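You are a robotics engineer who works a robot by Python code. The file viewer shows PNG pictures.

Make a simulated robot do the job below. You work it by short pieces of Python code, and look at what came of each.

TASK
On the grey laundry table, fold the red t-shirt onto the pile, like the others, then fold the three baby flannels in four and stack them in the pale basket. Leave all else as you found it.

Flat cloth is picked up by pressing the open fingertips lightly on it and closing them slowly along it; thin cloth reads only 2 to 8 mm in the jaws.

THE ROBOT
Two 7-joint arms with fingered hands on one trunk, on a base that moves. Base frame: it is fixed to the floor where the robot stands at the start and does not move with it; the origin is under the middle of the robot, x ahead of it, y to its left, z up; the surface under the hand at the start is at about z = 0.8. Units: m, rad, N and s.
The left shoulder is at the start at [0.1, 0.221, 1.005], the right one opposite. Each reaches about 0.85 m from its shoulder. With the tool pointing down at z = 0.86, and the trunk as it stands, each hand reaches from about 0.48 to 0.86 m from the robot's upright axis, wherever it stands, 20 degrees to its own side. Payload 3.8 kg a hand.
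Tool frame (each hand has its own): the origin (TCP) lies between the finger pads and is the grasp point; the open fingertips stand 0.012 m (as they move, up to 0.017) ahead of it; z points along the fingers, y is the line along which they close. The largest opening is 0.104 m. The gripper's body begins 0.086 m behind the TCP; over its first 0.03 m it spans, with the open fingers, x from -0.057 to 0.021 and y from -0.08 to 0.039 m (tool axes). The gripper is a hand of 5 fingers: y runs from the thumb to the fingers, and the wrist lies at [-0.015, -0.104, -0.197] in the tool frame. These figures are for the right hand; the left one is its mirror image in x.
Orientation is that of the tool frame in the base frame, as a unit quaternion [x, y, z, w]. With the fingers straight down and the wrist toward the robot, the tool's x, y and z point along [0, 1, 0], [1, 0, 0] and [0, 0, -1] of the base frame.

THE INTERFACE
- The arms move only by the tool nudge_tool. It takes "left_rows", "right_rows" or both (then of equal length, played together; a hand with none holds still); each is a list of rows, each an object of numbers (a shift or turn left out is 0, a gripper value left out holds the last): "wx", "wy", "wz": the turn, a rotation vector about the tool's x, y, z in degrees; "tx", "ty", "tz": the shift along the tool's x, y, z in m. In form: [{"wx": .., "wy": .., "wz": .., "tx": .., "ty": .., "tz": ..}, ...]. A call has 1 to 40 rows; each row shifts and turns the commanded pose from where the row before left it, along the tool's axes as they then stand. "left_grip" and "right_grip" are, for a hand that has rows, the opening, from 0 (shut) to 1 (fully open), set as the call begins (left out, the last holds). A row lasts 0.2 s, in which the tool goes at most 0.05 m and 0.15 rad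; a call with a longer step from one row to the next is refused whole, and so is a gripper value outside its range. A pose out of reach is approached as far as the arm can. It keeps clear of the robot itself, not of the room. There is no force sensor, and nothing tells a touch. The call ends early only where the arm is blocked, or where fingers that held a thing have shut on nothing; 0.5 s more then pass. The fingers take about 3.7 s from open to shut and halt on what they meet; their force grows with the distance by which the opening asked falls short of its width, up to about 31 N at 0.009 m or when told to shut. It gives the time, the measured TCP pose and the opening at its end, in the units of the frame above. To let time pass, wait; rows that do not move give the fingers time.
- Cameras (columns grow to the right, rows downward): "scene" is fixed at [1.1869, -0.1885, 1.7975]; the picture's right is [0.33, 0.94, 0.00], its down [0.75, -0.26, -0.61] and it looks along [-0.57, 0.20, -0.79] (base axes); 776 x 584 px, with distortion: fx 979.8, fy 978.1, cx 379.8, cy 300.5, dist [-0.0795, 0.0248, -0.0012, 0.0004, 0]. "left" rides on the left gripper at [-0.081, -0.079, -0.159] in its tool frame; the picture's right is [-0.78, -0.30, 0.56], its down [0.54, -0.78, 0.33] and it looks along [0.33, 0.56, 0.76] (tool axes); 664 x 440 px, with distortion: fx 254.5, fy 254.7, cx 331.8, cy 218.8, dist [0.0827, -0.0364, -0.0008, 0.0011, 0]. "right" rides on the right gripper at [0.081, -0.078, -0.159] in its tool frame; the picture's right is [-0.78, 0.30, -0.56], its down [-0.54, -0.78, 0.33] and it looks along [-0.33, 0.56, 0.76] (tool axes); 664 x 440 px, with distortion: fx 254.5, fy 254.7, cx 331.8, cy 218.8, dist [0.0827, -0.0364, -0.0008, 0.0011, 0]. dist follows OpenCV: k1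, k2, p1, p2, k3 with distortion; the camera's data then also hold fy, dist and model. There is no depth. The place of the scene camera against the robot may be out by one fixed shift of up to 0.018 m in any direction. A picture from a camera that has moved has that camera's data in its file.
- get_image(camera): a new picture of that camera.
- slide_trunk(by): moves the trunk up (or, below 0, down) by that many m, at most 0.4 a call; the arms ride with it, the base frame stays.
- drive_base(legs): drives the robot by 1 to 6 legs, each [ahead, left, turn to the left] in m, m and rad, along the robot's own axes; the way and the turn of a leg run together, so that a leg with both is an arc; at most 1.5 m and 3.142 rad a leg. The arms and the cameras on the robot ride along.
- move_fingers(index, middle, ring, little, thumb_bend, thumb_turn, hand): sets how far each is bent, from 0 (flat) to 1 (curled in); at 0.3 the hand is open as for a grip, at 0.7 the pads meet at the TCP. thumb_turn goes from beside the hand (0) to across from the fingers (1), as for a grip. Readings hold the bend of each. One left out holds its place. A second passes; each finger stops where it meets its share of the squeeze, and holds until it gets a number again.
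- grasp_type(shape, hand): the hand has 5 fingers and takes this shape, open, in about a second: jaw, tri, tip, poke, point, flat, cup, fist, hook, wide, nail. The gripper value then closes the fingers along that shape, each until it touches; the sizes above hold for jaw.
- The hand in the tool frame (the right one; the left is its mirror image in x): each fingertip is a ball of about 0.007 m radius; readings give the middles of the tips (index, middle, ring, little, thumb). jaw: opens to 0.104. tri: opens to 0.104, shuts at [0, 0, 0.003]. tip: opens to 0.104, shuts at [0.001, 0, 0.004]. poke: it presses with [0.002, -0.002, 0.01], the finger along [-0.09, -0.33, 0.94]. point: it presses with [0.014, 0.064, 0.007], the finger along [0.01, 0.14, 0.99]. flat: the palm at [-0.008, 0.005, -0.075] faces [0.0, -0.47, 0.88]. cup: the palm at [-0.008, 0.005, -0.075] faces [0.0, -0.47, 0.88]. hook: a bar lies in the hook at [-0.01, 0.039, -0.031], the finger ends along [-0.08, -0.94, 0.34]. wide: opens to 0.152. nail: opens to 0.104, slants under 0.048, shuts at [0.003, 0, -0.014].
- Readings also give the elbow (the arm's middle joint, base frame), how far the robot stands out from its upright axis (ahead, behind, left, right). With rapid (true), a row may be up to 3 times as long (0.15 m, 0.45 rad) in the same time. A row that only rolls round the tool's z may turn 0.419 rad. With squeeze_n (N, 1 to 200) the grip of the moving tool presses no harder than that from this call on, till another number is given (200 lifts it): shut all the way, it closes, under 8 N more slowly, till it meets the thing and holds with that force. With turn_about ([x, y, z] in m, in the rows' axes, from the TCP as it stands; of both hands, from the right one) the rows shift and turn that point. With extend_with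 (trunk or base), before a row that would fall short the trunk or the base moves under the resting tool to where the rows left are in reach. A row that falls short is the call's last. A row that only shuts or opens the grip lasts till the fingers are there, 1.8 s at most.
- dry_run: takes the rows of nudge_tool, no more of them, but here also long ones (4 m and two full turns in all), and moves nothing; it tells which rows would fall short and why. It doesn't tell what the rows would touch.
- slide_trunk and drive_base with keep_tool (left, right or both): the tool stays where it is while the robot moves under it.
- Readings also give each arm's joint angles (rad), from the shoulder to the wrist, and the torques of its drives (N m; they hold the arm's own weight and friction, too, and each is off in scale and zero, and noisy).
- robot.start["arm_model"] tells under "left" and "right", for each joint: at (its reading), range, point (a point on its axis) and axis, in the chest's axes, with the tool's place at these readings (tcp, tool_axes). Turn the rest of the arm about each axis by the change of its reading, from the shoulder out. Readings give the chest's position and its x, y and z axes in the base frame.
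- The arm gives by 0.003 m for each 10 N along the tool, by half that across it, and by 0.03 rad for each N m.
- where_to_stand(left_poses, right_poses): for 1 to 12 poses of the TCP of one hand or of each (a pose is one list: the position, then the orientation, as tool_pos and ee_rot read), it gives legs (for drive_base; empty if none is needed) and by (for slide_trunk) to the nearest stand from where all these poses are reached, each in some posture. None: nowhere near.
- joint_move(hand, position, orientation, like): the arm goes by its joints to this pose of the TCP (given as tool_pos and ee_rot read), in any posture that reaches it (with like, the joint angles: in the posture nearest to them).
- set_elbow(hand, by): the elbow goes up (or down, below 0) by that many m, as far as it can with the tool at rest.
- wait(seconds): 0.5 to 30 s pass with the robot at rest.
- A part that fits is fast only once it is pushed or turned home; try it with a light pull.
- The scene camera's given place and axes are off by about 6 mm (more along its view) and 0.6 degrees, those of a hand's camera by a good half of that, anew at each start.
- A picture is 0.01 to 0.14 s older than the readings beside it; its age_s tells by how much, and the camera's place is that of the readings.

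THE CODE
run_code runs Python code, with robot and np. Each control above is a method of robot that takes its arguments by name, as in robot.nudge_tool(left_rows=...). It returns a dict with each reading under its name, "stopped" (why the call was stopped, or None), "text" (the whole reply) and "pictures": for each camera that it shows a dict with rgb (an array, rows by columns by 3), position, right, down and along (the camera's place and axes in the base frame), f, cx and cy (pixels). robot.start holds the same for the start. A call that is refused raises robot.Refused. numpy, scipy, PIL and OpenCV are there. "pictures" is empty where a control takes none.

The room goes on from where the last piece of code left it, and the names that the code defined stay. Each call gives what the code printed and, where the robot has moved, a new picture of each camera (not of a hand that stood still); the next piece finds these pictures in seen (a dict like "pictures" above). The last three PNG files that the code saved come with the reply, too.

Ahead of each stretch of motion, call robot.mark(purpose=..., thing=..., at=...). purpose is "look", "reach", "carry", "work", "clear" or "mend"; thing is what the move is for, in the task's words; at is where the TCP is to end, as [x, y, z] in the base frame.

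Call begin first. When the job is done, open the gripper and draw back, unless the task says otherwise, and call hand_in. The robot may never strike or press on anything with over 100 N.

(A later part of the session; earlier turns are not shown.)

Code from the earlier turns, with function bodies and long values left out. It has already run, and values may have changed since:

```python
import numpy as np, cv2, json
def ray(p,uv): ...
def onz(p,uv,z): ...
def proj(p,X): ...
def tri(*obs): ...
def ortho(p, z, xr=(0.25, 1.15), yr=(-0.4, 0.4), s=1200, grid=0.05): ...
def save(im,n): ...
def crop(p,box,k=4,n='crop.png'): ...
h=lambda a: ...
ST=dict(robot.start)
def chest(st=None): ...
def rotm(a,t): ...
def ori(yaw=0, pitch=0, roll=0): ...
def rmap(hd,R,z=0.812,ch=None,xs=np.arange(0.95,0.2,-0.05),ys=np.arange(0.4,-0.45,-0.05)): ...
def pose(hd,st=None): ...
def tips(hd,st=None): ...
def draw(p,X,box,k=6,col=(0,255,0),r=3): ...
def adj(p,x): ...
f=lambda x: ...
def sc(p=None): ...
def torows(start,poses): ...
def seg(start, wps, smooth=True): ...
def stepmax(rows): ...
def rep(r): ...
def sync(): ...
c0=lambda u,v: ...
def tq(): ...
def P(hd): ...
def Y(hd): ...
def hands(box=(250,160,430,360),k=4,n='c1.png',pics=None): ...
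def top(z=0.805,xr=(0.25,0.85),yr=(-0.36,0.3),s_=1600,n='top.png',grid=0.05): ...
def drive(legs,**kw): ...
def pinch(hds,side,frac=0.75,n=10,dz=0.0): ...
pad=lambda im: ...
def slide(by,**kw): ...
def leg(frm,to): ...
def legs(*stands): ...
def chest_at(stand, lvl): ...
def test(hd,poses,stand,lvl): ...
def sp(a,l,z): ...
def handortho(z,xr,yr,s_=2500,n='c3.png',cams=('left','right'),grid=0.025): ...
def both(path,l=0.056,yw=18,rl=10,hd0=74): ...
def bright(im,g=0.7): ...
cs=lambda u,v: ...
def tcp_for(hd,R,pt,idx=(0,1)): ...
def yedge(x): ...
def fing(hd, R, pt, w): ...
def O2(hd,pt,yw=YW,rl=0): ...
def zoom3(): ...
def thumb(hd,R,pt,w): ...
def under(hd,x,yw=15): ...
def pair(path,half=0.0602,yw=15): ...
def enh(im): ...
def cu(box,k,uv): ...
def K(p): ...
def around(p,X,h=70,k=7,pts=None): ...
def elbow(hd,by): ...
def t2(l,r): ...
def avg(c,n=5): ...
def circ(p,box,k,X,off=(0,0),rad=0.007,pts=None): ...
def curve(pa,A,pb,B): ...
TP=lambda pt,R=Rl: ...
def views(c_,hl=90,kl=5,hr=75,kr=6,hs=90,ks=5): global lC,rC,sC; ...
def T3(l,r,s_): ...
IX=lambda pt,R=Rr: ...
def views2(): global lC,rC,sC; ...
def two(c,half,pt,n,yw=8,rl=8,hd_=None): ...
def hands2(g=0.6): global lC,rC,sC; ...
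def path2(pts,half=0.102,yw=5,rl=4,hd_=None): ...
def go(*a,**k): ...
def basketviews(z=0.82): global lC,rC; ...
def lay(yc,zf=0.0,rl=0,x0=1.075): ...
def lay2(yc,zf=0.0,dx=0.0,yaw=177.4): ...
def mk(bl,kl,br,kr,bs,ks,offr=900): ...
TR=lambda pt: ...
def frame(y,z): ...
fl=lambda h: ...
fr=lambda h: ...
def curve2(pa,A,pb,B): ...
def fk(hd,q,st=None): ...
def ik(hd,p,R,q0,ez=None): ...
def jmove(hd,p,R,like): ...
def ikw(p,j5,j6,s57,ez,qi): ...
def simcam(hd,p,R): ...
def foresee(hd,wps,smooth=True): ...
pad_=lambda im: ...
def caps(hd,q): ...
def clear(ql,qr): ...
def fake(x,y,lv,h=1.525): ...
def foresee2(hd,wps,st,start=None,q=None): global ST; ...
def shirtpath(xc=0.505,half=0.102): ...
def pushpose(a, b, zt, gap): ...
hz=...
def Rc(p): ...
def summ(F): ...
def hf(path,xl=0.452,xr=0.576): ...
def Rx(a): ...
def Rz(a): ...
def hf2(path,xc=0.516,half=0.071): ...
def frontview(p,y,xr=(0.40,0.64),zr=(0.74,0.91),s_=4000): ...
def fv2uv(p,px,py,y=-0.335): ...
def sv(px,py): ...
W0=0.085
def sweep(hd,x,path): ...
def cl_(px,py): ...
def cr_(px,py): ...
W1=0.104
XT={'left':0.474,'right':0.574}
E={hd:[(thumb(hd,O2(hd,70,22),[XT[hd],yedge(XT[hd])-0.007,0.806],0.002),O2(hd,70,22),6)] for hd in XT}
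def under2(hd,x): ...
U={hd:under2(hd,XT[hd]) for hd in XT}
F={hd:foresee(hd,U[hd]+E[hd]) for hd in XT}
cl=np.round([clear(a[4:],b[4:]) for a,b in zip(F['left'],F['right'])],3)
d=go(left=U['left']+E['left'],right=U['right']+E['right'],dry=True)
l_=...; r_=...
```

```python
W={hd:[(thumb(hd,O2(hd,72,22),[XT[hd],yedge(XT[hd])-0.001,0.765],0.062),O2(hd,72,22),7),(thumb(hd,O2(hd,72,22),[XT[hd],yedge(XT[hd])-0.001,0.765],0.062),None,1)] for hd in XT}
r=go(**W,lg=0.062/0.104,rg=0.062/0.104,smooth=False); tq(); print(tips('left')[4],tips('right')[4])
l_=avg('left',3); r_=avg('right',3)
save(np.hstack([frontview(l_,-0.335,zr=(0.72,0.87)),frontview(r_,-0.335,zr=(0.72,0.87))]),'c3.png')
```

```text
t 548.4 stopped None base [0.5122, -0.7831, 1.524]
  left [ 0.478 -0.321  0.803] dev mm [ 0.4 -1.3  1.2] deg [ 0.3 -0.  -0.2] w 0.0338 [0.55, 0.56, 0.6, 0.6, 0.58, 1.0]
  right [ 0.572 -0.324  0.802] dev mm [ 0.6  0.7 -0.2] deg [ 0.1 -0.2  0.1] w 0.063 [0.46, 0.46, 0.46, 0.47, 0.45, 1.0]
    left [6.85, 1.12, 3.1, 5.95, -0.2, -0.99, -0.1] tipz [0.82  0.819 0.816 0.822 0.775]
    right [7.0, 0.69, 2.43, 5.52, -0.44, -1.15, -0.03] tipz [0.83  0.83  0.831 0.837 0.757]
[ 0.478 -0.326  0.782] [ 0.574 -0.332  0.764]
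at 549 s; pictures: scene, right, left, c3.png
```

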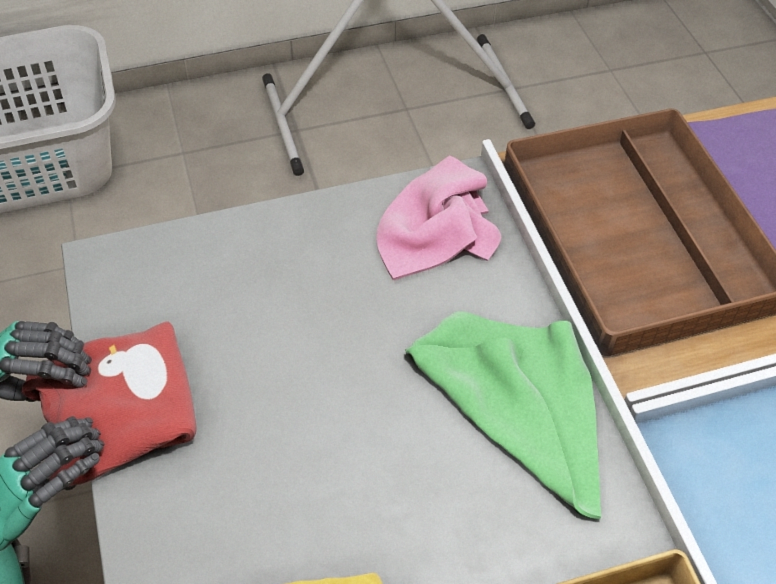

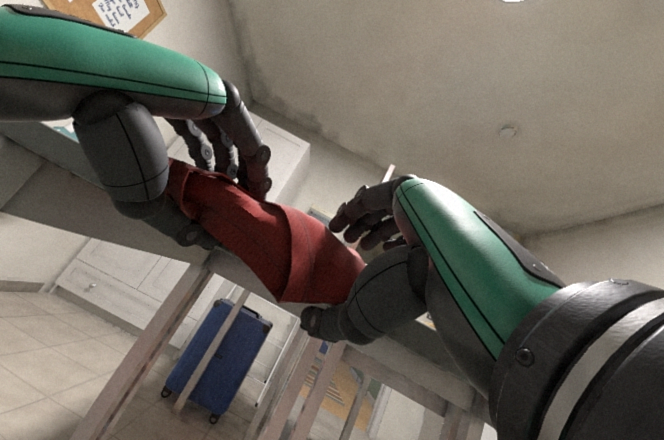

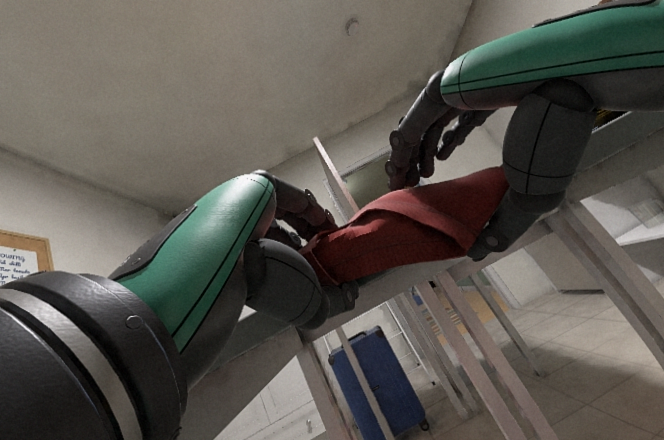

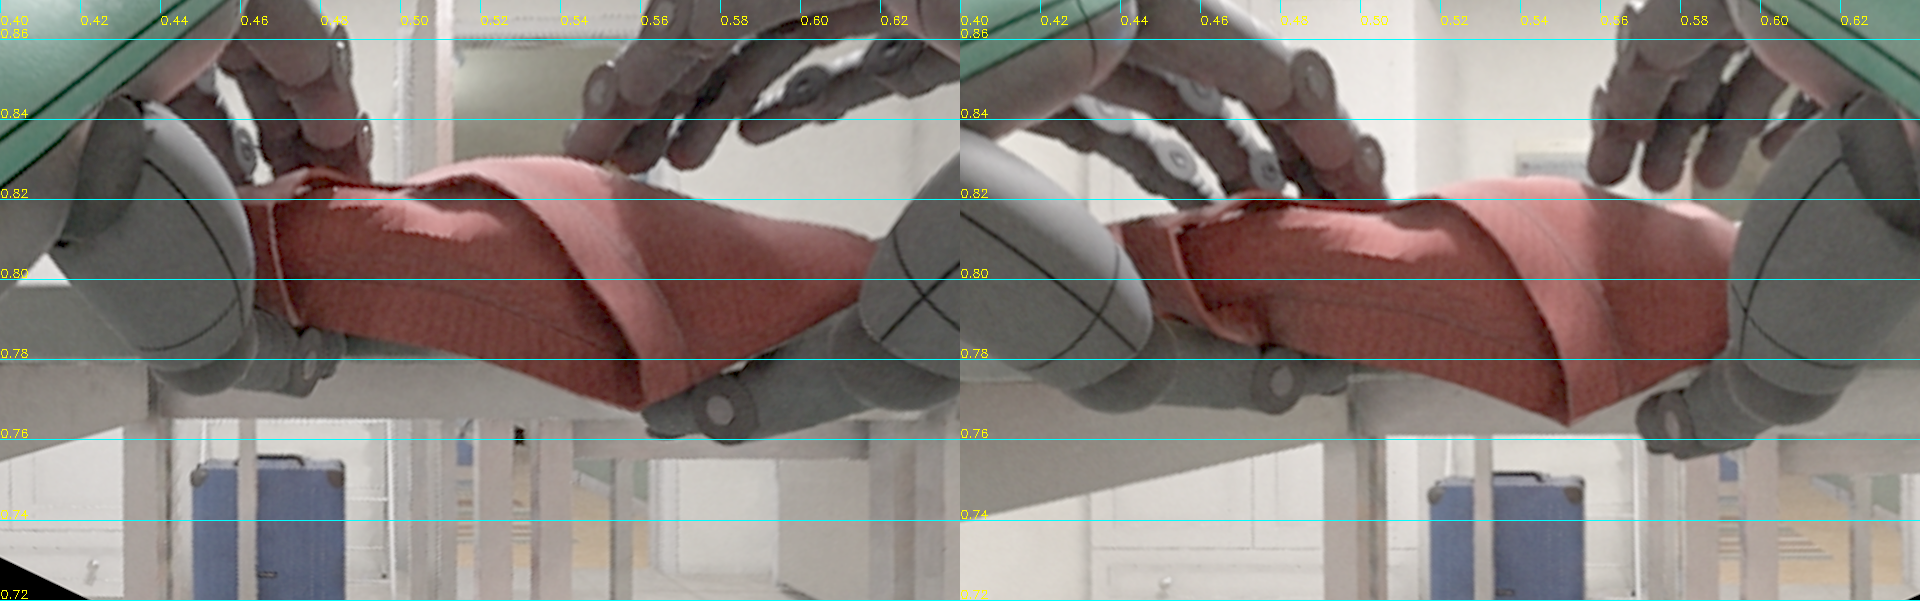

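```python
R7l,R7r=O2('left',70,22),O2('right',70,22)
yl,yr=yedge(XT['left']),yedge(XT['right'])
el=thumb('left',R7l,[XT['left']+0.002,yl-0.006,0.806],0.002); er=thumb('right',R7r,[XT['right'],yr-0.006,0.806],0.002)
wl=[(P('left')+[-0.001,-0.008,0.001],None,3),(el,R7l,6),(el,None,4)]
wr=[(thumb('right',O2('right',72,22),[XT['right'],yr-0.005,0.777],0.046),None,3),(er,R7r,8),(er,None,2)]
print(el,er)
r=go(left=wl,right=wr,lg=0,rg=0,smooth=False); tq(); print(tips('left'),tips('right'))
l_=avg('left',3); r_=avg('right',3)
save(np.hstack([frontview(l_,-0.335,zr=(0.72,0.87)),frontview(r_,-0.335,zr=(0.72,0.87))]),'c3.png')
s=sc(); save(bright(crop(s,(0,250,260,500),4,None),0.7),'c2.png')
```

```text
[ 0.476 -0.333  0.815] [ 0.574 -0.338  0.815]
t 551.4 stopped None base [0.5122, -0.7831, 1.524]
  left [ 0.476 -0.333  0.815] dev mm [ 0.1 -0.1  0.3] deg [-0.1 -0.  -0.1] w 0.0153 [0.64, 0.64, 0.67, 0.67, 0.65, 1.0]
  right [ 0.575 -0.337  0.815] dev mm [0.7 0.8 0.3] deg [ 0.1 -0.   0.1] w 0.0 [0.68, 0.7, 0.71, 0.72, 0.7, 1.0]
    left [5.84, 1.38, 2.35, 6.81, -0.46, -0.98, 0.03] tipz [0.82  0.821 0.819 0.824 0.805]
    right [6.15, 1.34, 2.56, 6.0, -0.46, -1.04, -0.07] tipz [0.811 0.811 0.808 0.814 0.795]
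[[ 0.485 -0.328  0.827]
 [ 0.469 -0.322  0.828]
 [ 0.453 -0.318  0.826]
 [ 0.434 -0.322  0.831]
 [ 0.478 -0.336  0.812]] [[ 0.567 -0.333  0.818]
 [ 0.584 -0.327  0.818]
 [ 0.601 -0.326  0.816]
 [ 0.618 -0.332  0.821]
 [ 0.575 -0.338  0.802]]
at 552 s; pictures: scene, right, left, c3.png, c2.png
```

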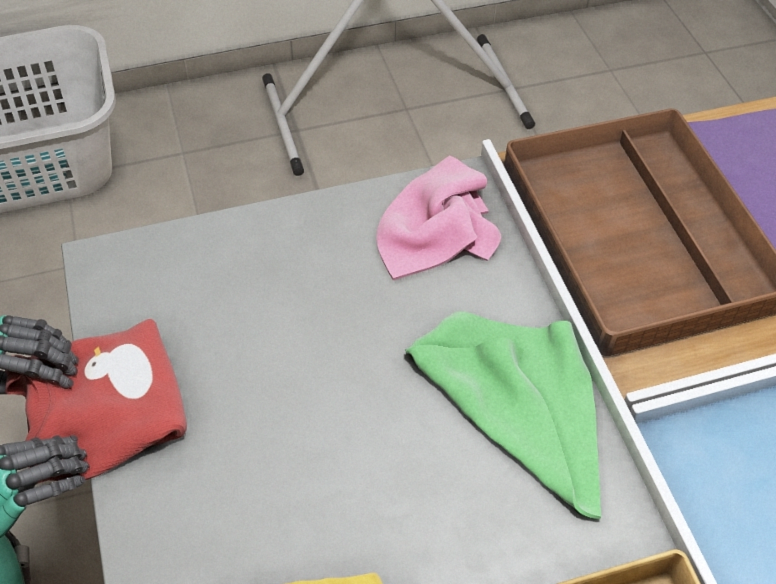

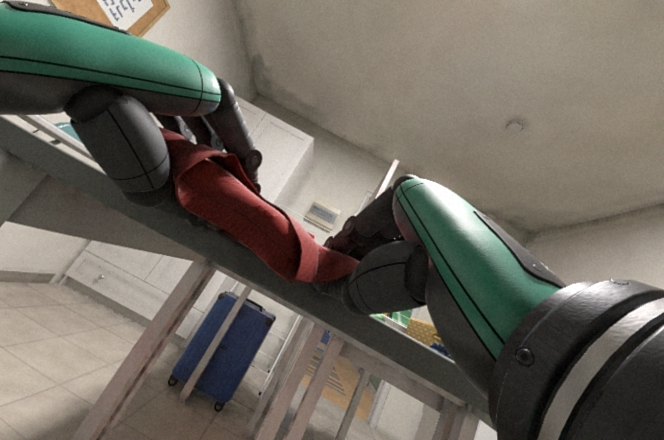

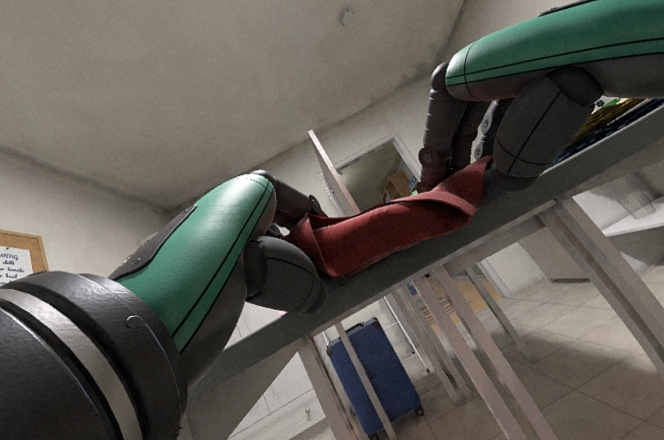

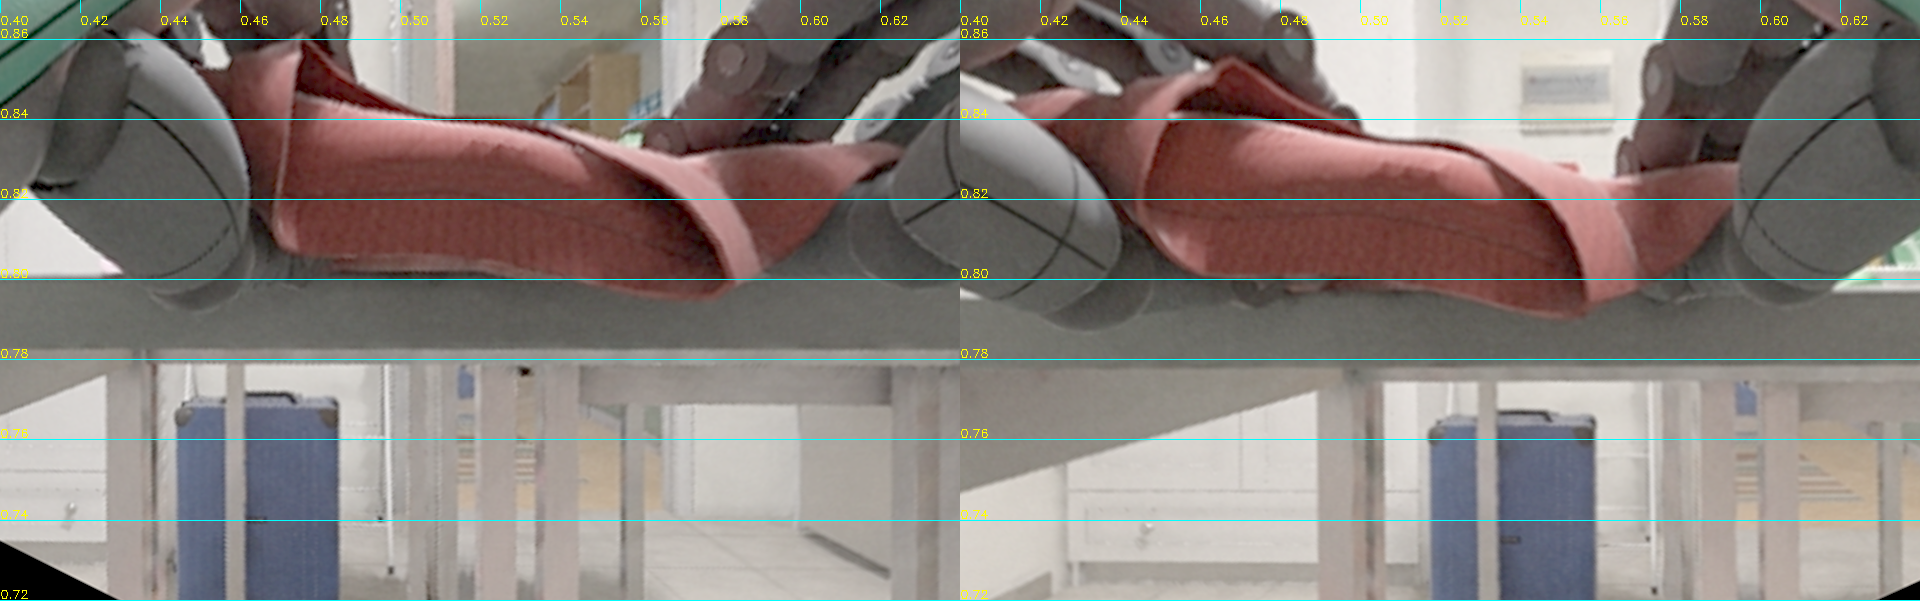

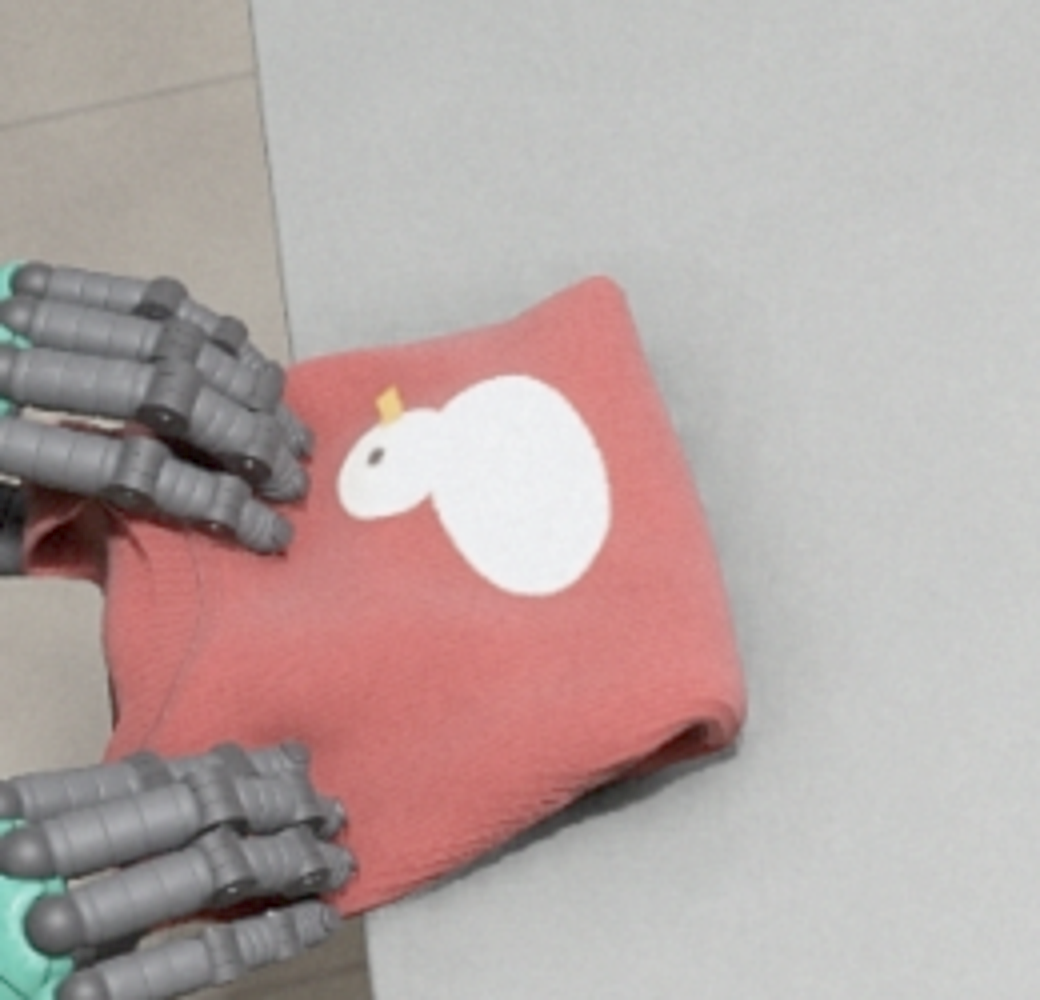

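```python
robot.mark(purpose='carry',thing='red t-shirt, onto the pile',at=[0.94,-0.225,0.86])
pl,pr=P('left'),P('right')
wl=[(pl+[-0.001,0.006,0.025],O2('left',65,22),2),(pl+[-0.002,0.022,0.062],O2('left',58,22),3)]
wr=[(pr+[0.001,0.006,0.025],O2('right',65,22),2),(pr+[0.003,0.022,0.062],O2('right',58,22),3)]
r=go(left=wl,right=wr)
hz('c1.png',bl=(270,100,600,400),br=(64,100,394,400),k=3,g=0.5)
s=sc(); save(bright(crop(s,(0,250,260,500),4,None),0.7),'c2.png')
```

```text
t 553.5 stopped None base [0.5122, -0.7831, 1.524]
  left [ 0.474 -0.312  0.876] dev mm [ 0.  -0.8 -0.2] deg [-0.2  0.1  0.1] w 0.0115 [0.64, 0.65, 0.68, 0.68, 0.67, 1.0]
  right [ 0.578 -0.315  0.876] dev mm [ 0.9  0.6 -0.2] deg [-0.2  0.1 -0.1] w 0.0 [0.68, 0.7, 0.71, 0.72, 0.7, 1.0]
at 555 s; pictures: scene, right, left, c1.png, c2.png
```

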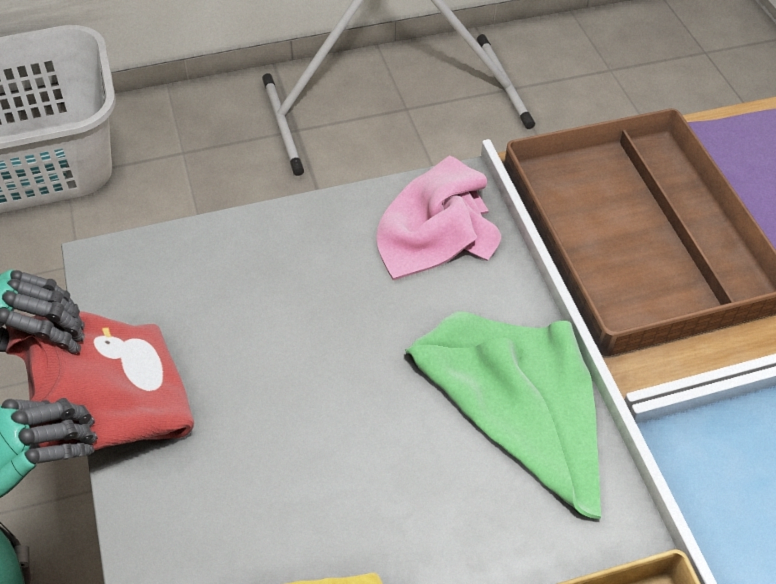

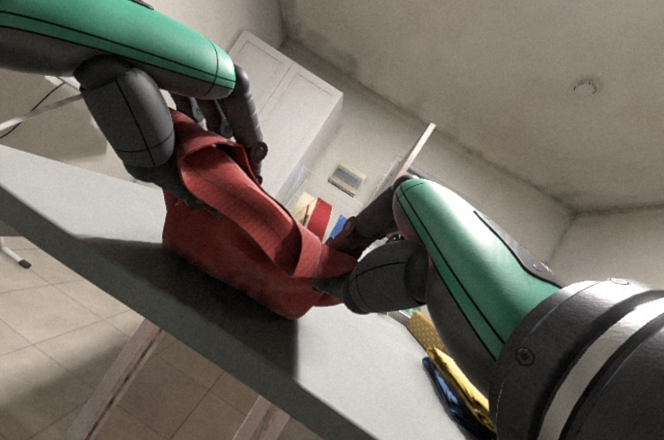

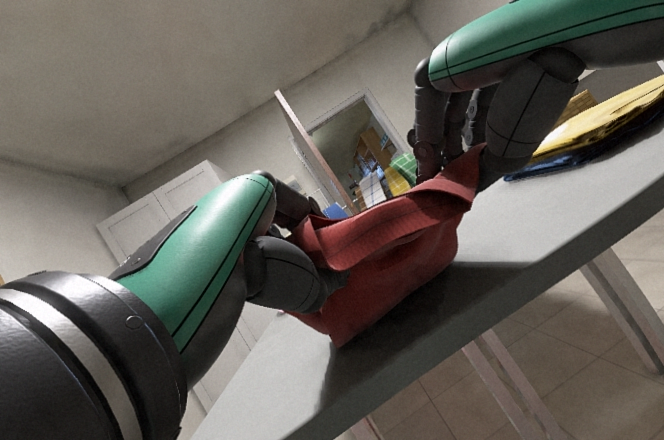

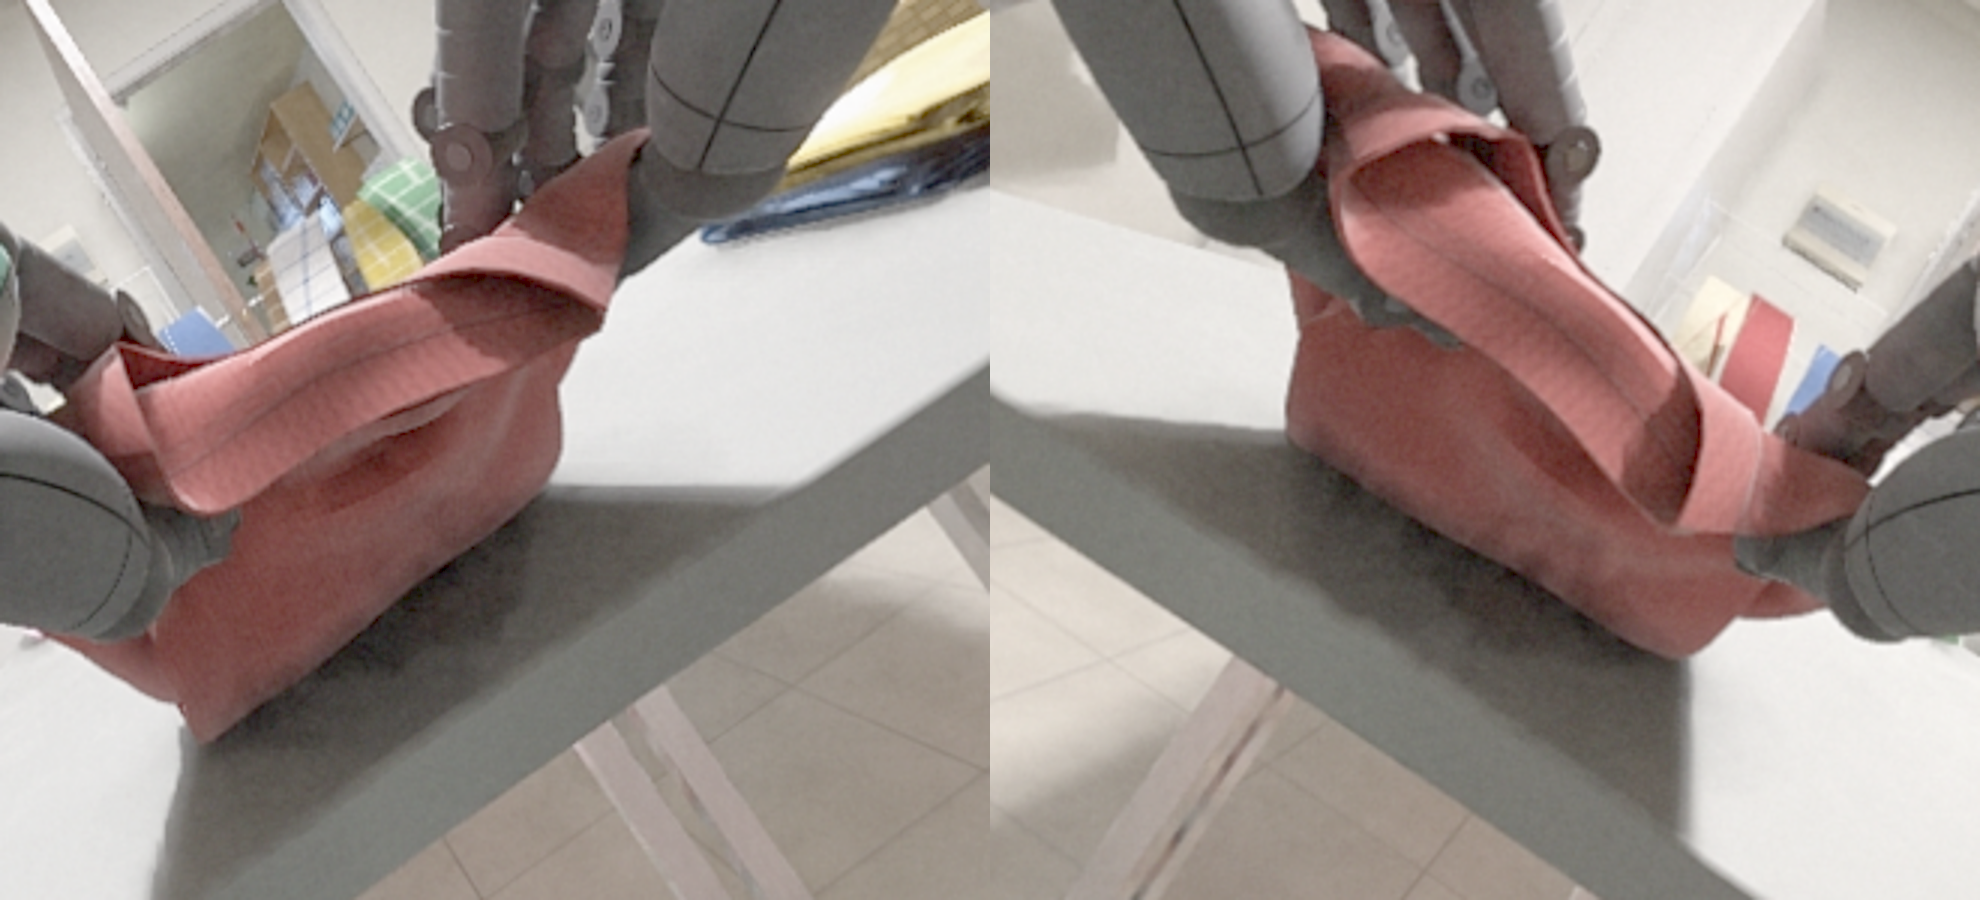

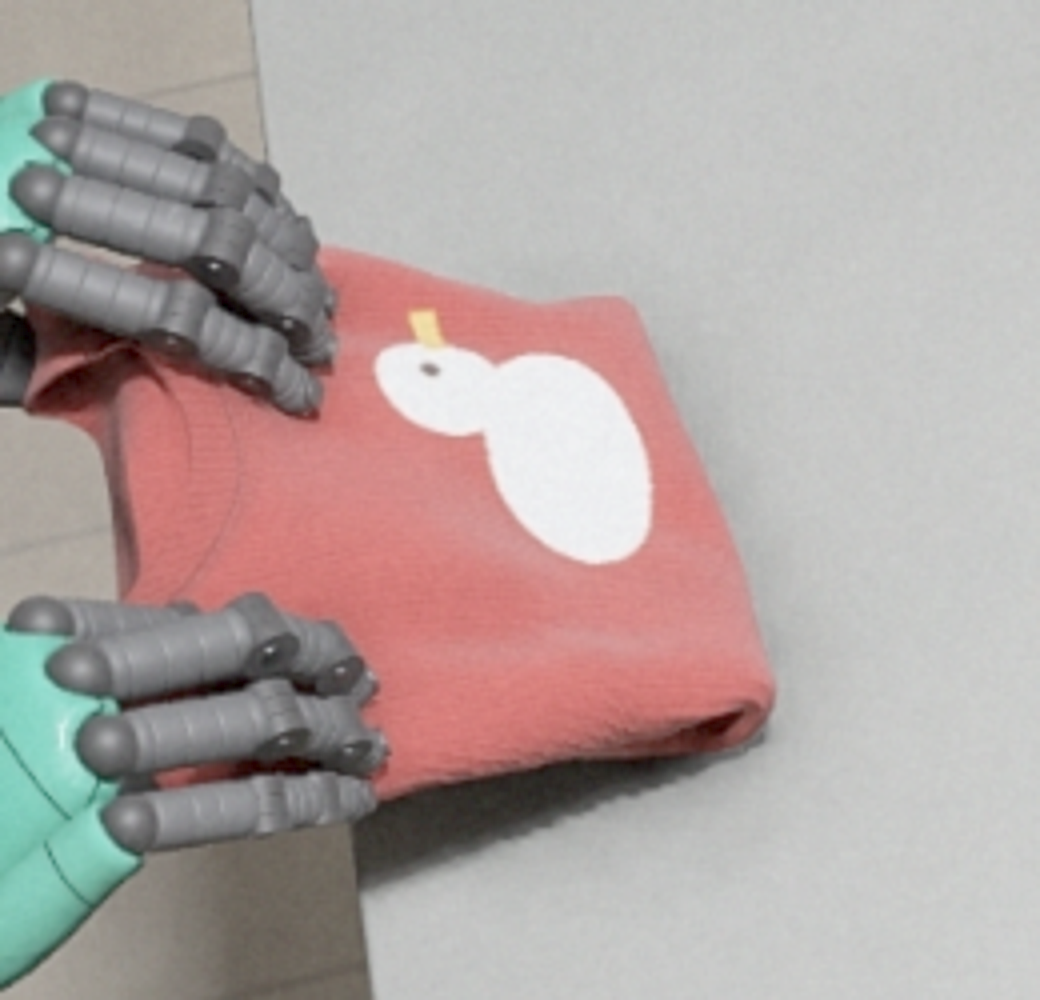

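```python
def pair2(path,half=0.052,yw=22): return pair(path,half,yw)
w=pair2([(0.527,-0.285,0.915,87.4,54,3),(0.529,-0.245,0.96,87.4,50,3),(0.532,-0.205,1.012,87.4,46,4)])
F={hd:foresee(hd,w[hd]) for hd in w}; print(summ(F['left']),'|',summ(F['right']),min(clear(a[4:],b[4:]) for a,b in zip(F['left'],F['right'])))
d=go(**w,dry=True)
if 'every row is in reach' in d['text']:
    r=go(**w); s=sc(); save(bright(crop(s,(0,150,330,500),3,None),0.7),'c2.png')
    hz('c1.png',bl=(270,100,600,440),br=(64,100,394,440),k=3,g=0.5)
```

```text
ez 0.932 err 0.000 q4max 2.08 q6 -0.67..-0.24 q1 -0.13..0.69 | ez 0.938 err 0.000 q4max 2.07 q6 -0.69..-0.35 q1 -0.05..0.71 0.030080413695243738
{'left_rows': array([0.021, 0.023]), 'right_rows': array([0.021, 0.023])}
every row is in reach
left fingertips at the last pose, as now bent (base frame): [[0.491, -0.194, 1.02], [0.475, -0.187, 1.02], [0.459, -0.186, 1.018], [0.441, -0.186, 1.029], [0.481, -0.206, 1.009]]
right fingertips at the last pose, as now bent (base frame): [[0.577, -0.202, 1.013], [0.592, -0.196, 1.013], [0.61, -0.196, 1.012], [0.628, -0.199, 1.022], [0.586, -0.212, 1.001]]
t 561.2 stopped None base [0.5122, -0.7831, 1.524]
  left [ 0.481 -0.203  1.012] dev mm [ 0.5 -0.9 -0.2] deg [-0.1  0.  -0.2] w 0.0067 [0.64, 0.66, 0.7, 0.7, 0.7, 1.0]
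  right [ 0.585 -0.206  1.012] dev mm [ 1.4  1.2 -0.2] deg [-0.1  0.1 -0.2] w 0.0 [0.68, 0.7, 0.71, 0.72, 0.7, 1.0]
at 563 s; pictures: scene, right, left, c2.png, c1.png
```

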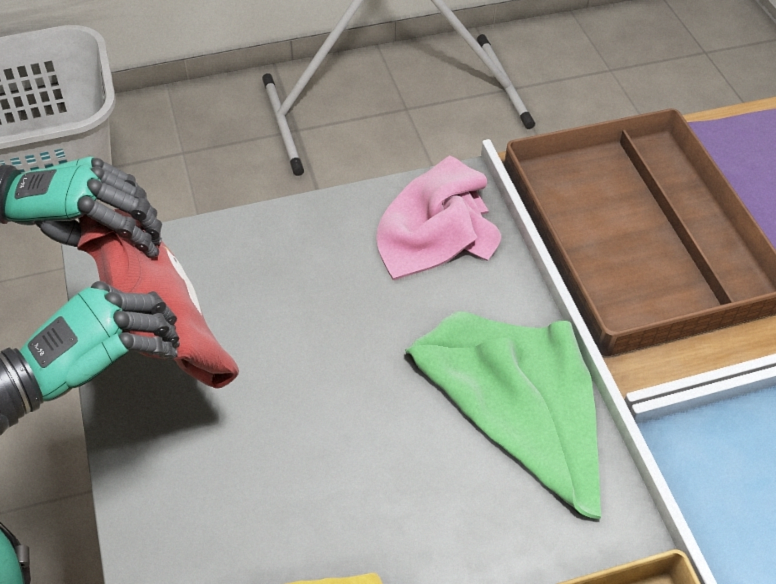

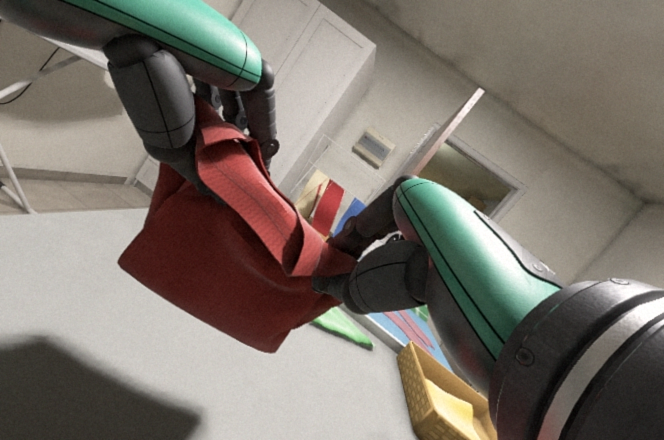

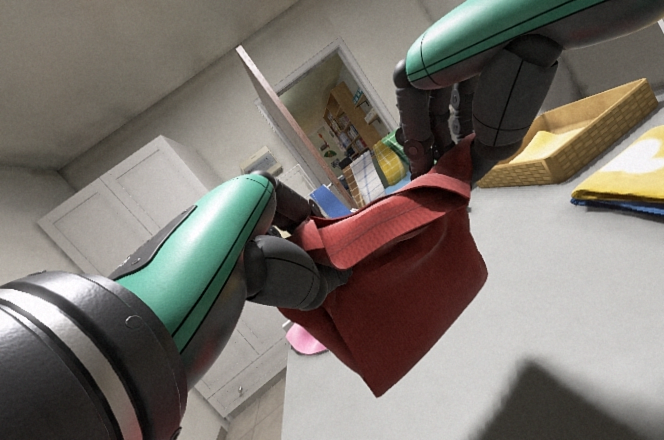

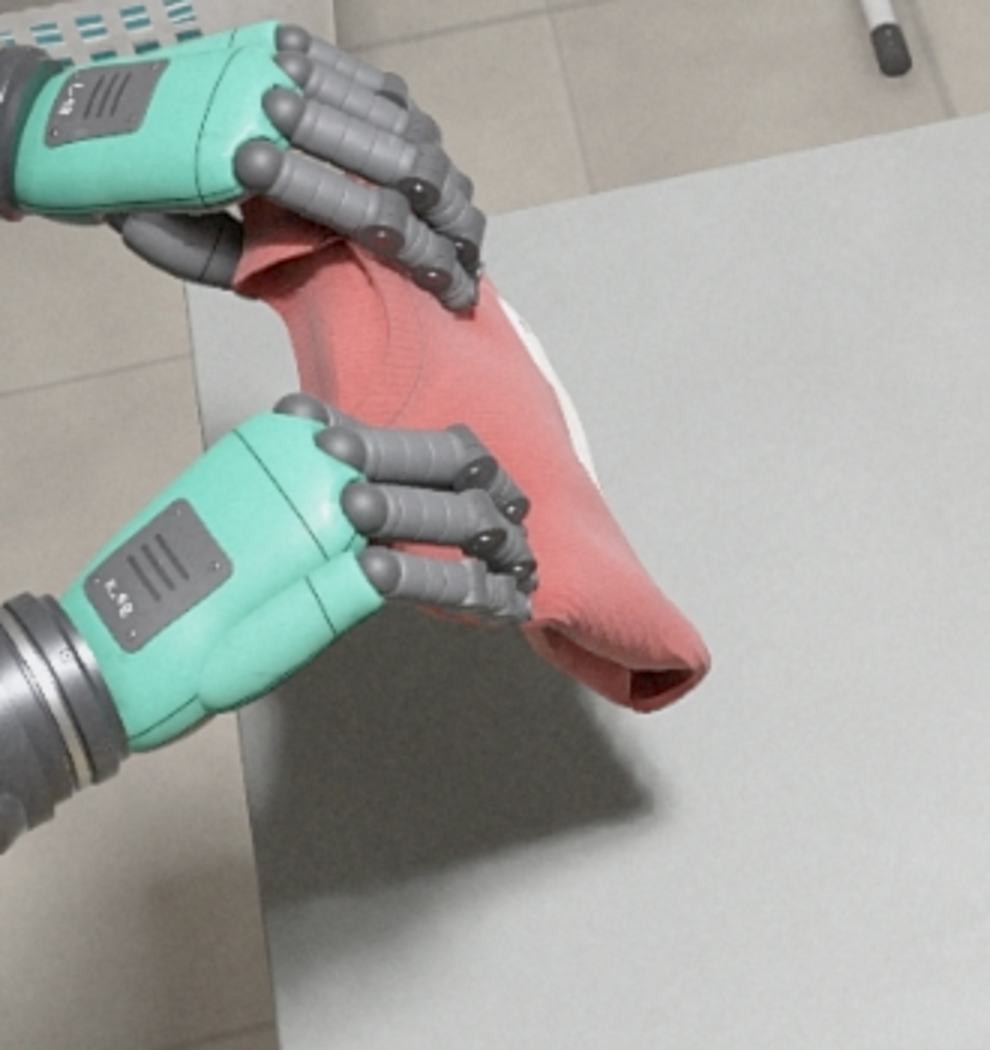

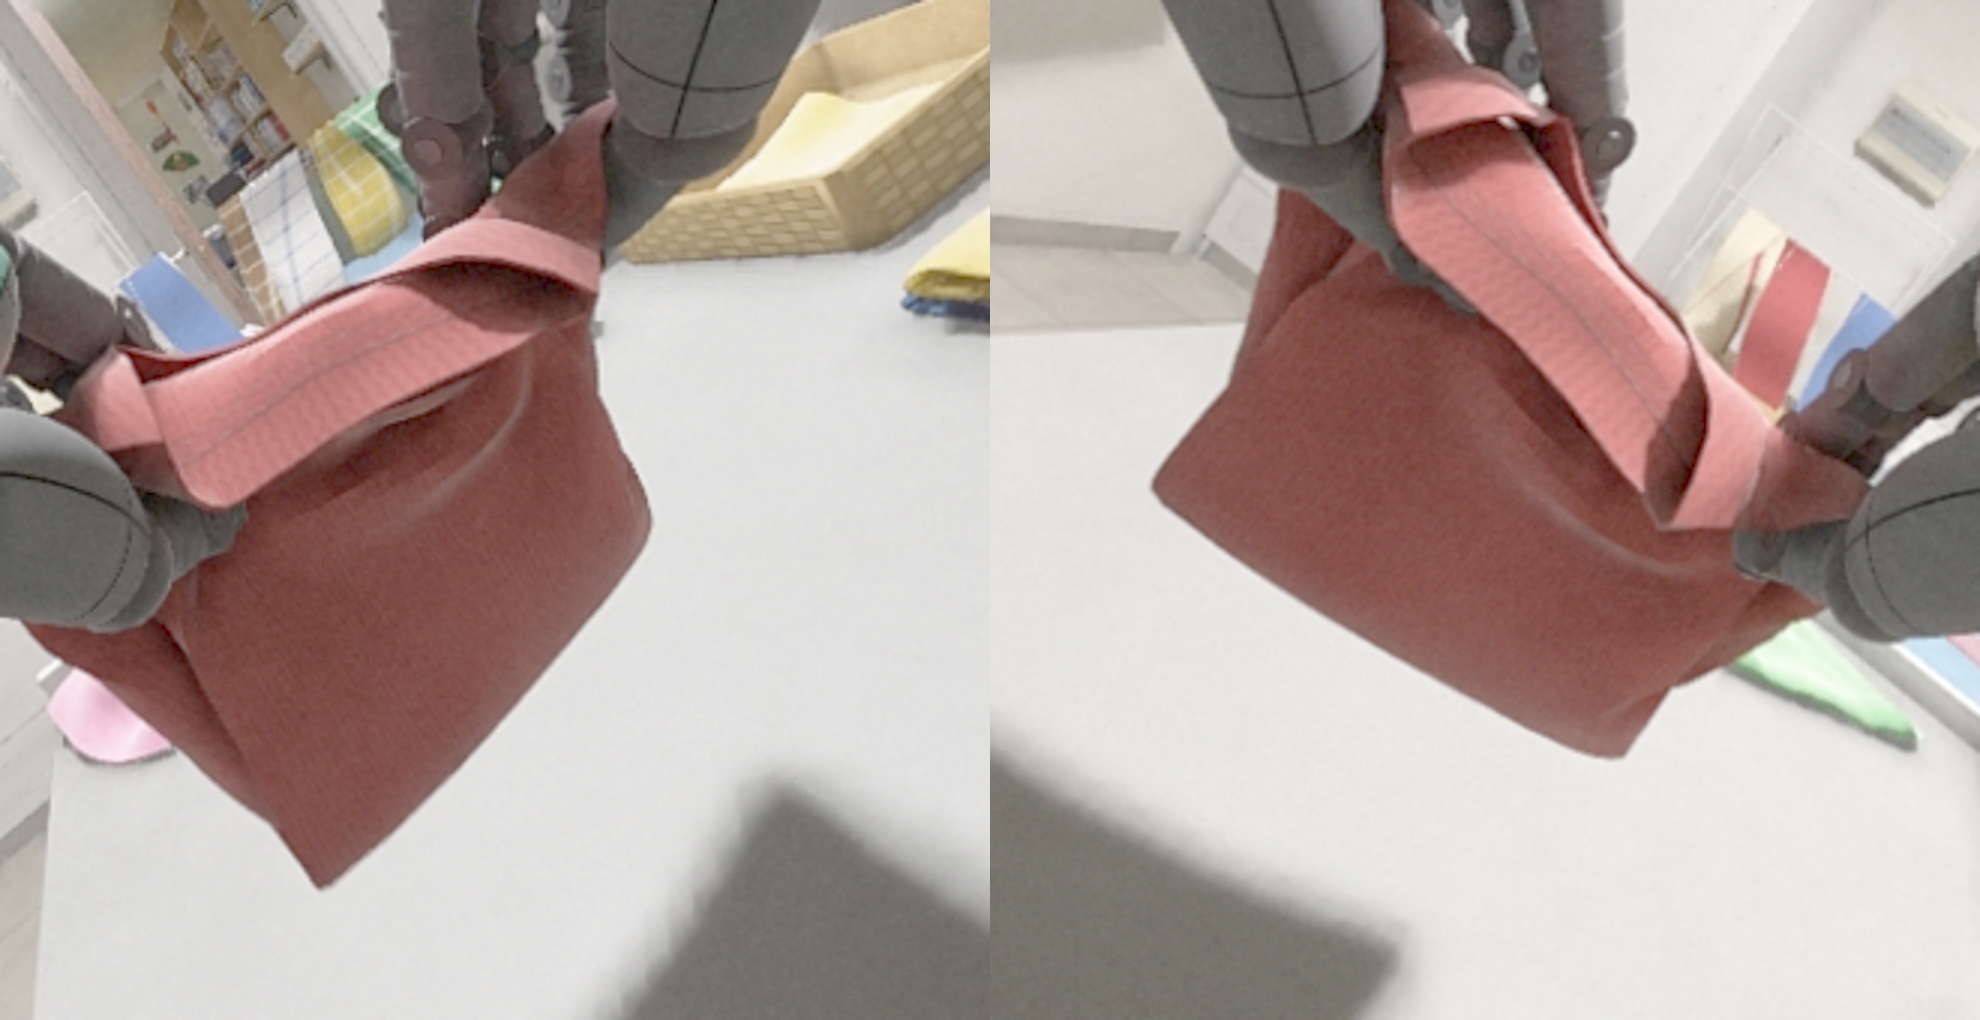

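```python
print(ST['left_elbow'],ST['right_elbow'],ST['stands out'])
r=drive(legs((0.83,-0.715,1.53)))
l_=avg('left',3); r_=avg('right',3)
print('BL',tri((l_,(377,396)),(r_,(118,262))),'BR',tri((l_,(486.5,275)),(r_,(273,351))))
save(np.hstack([ortho(p,0.836,(0.75,1.03),(-0.3,0.0),2500,0.025) for p in (l_,r_)]),'c4.png')
```

```text
[0.119, -0.587, 1.012] [0.9121, -0.6182, 1.0109] [0.6, 0.39, 0.48, 0.47]
t 568.6 stopped None base [0.828, -0.7155, 1.53]
  left [ 0.794 -0.138  1.012] dev mm [0. 0. 0.] deg [0. 0. 0.] w 0.005 [0.63, 0.65, 0.7, 0.7, 0.71, 1.0]
  right [ 0.899 -0.14   1.012] dev mm [0. 0. 0.] deg [0. 0. 0.] w 0.0 [0.68, 0.7, 0.71, 0.72, 0.7, 1.0]
BL (array([ 0.753, -0.117,  0.894]), [0.0003, 0.0003]) BR (array([ 0.914, -0.075,  0.882]), [0.0003, 0.0003])
at 570 s; pictures: scene, right, left, c4.png
```

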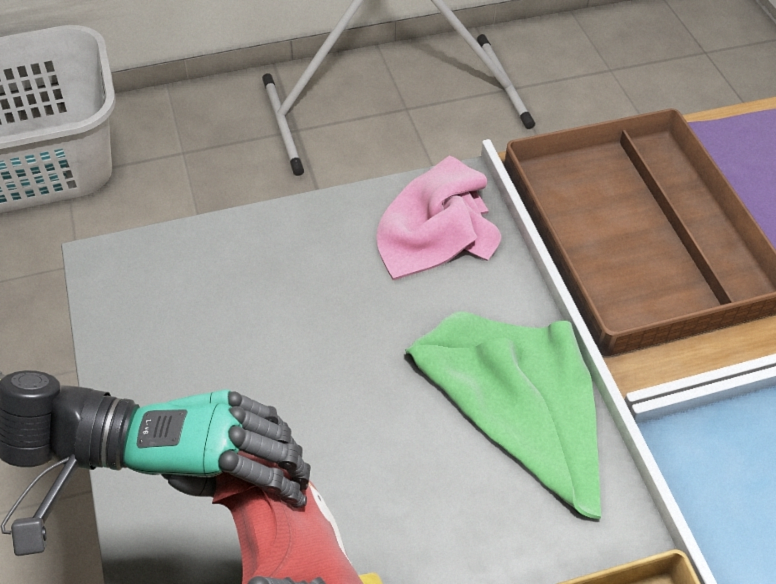

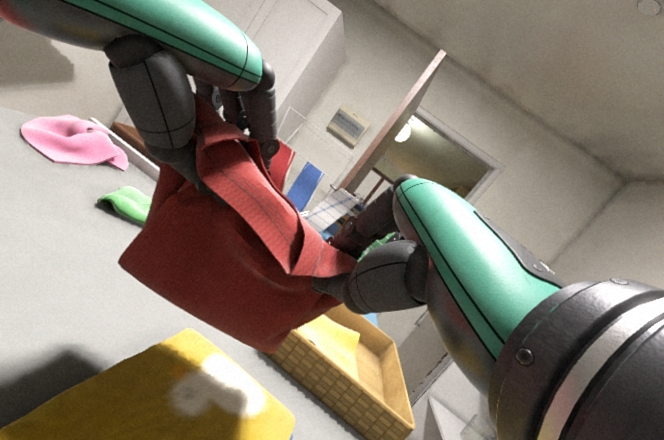

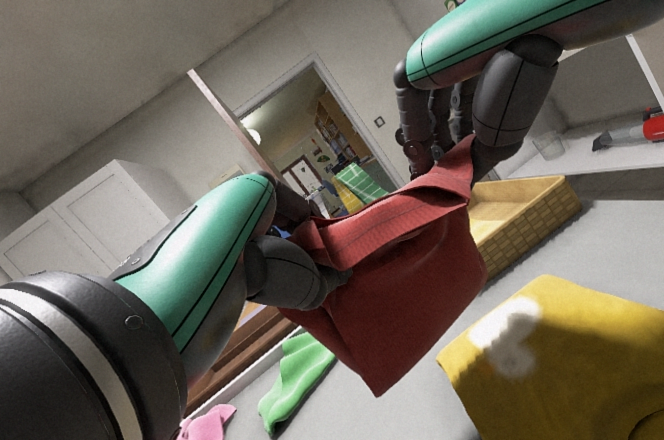

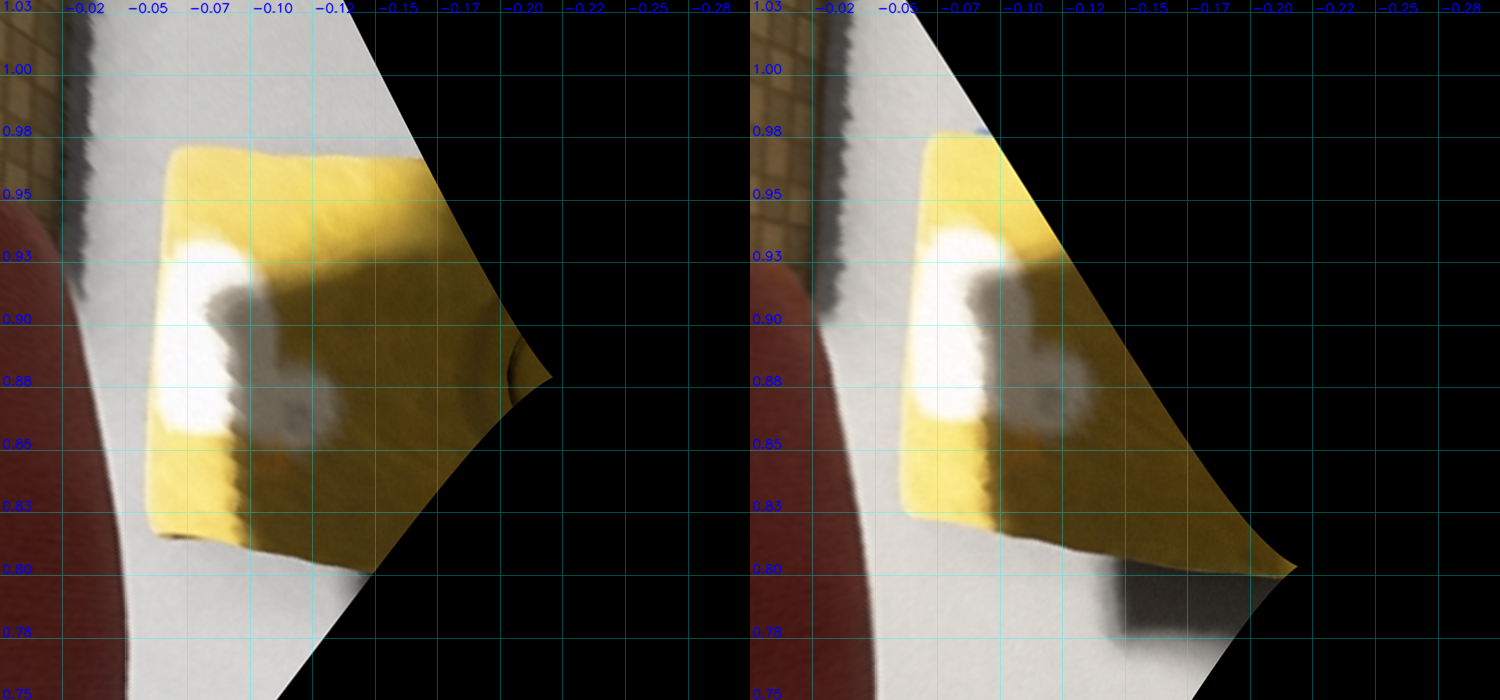

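```python
w=pair2([(0.898,-0.112,0.995,80,46,5),(0.904,-0.110,0.962,79,46,3),(0.897,-0.146,0.94,79,46,3),(0.890,-0.174,0.912,79,47,3)])
w2=pair2([(0.885,-0.190,0.882,79,48,3),(0.883,-0.195,0.861,79,48,3)])
F={hd:foresee(hd,w[hd]+w2[hd]) for hd in w}; print(summ(F['left']),'|',summ(F['right']),min(clear(a[4:],b[4:]) for a,b in zip(F['left'],F['right']))); print(F['left'][-1],F['right'][-1])
d=go(left=w['left']+w2['left'],right=w['right']+w2['right'],dry=True)
if 'every row is in reach' in d['text']:
    r=go(**w)
    l_=avg('left',2); r_=avg('right',2)
    save(np.hstack([ortho(p,0.838,(0.75,1.03),(-0.3,0.0),2500,0.025) for p in (l_,r_)]),'c4.png')
```

```text
ez 0.935 err 0.000 q4max 1.98 q6 -0.64..-0.19 q1 0.20..0.79 | ez 0.946 err 0.000 q4max 2.03 q6 -0.70..-0.53 q1 0.10..0.66 0.029871448709426665
[ 0.491 -0.611  0.935  0.     0.203  0.474 -0.66   1.803 -0.53  -0.191  0.978] [ 1.197 -0.669  0.946  0.     0.105  0.595 -0.685  1.947 -0.963 -0.534  1.45 ]
{'left_rows': array([0.018, 0.026]), 'right_rows': array([0.017, 0.025])}
every row is in reach
left fingertips at the last pose, as now bent (base frame): [[0.842, -0.177, 0.868], [0.829, -0.169, 0.867], [0.811, -0.166, 0.865], [0.794, -0.165, 0.875], [0.833, -0.188, 0.857]]
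right fingertips at the last pose, as now bent (base frame): [[0.926, -0.2, 0.861], [0.942, -0.197, 0.862], [0.959, -0.199, 0.862], [0.977, -0.205, 0.871], [0.933, -0.211, 0.85]]
t 576.6 stopped None base [0.8276, -0.7156, 1.53]
  left [ 0.838 -0.165  0.912] dev mm [-1.5 -0.7  0.1] deg [-0.2  0.   0.2] w 0.0024 [0.63, 0.65, 0.7, 0.71, 0.71, 1.0]
  right [ 0.94  -0.185  0.912] dev mm [-1.2 -0.9  0.4] deg [-0.4  0.1  0.3] w 0.0 [0.68, 0.7, 0.71, 0.72, 0.7, 1.0]
at 578 s; pictures: scene, right, left, c4.png
```

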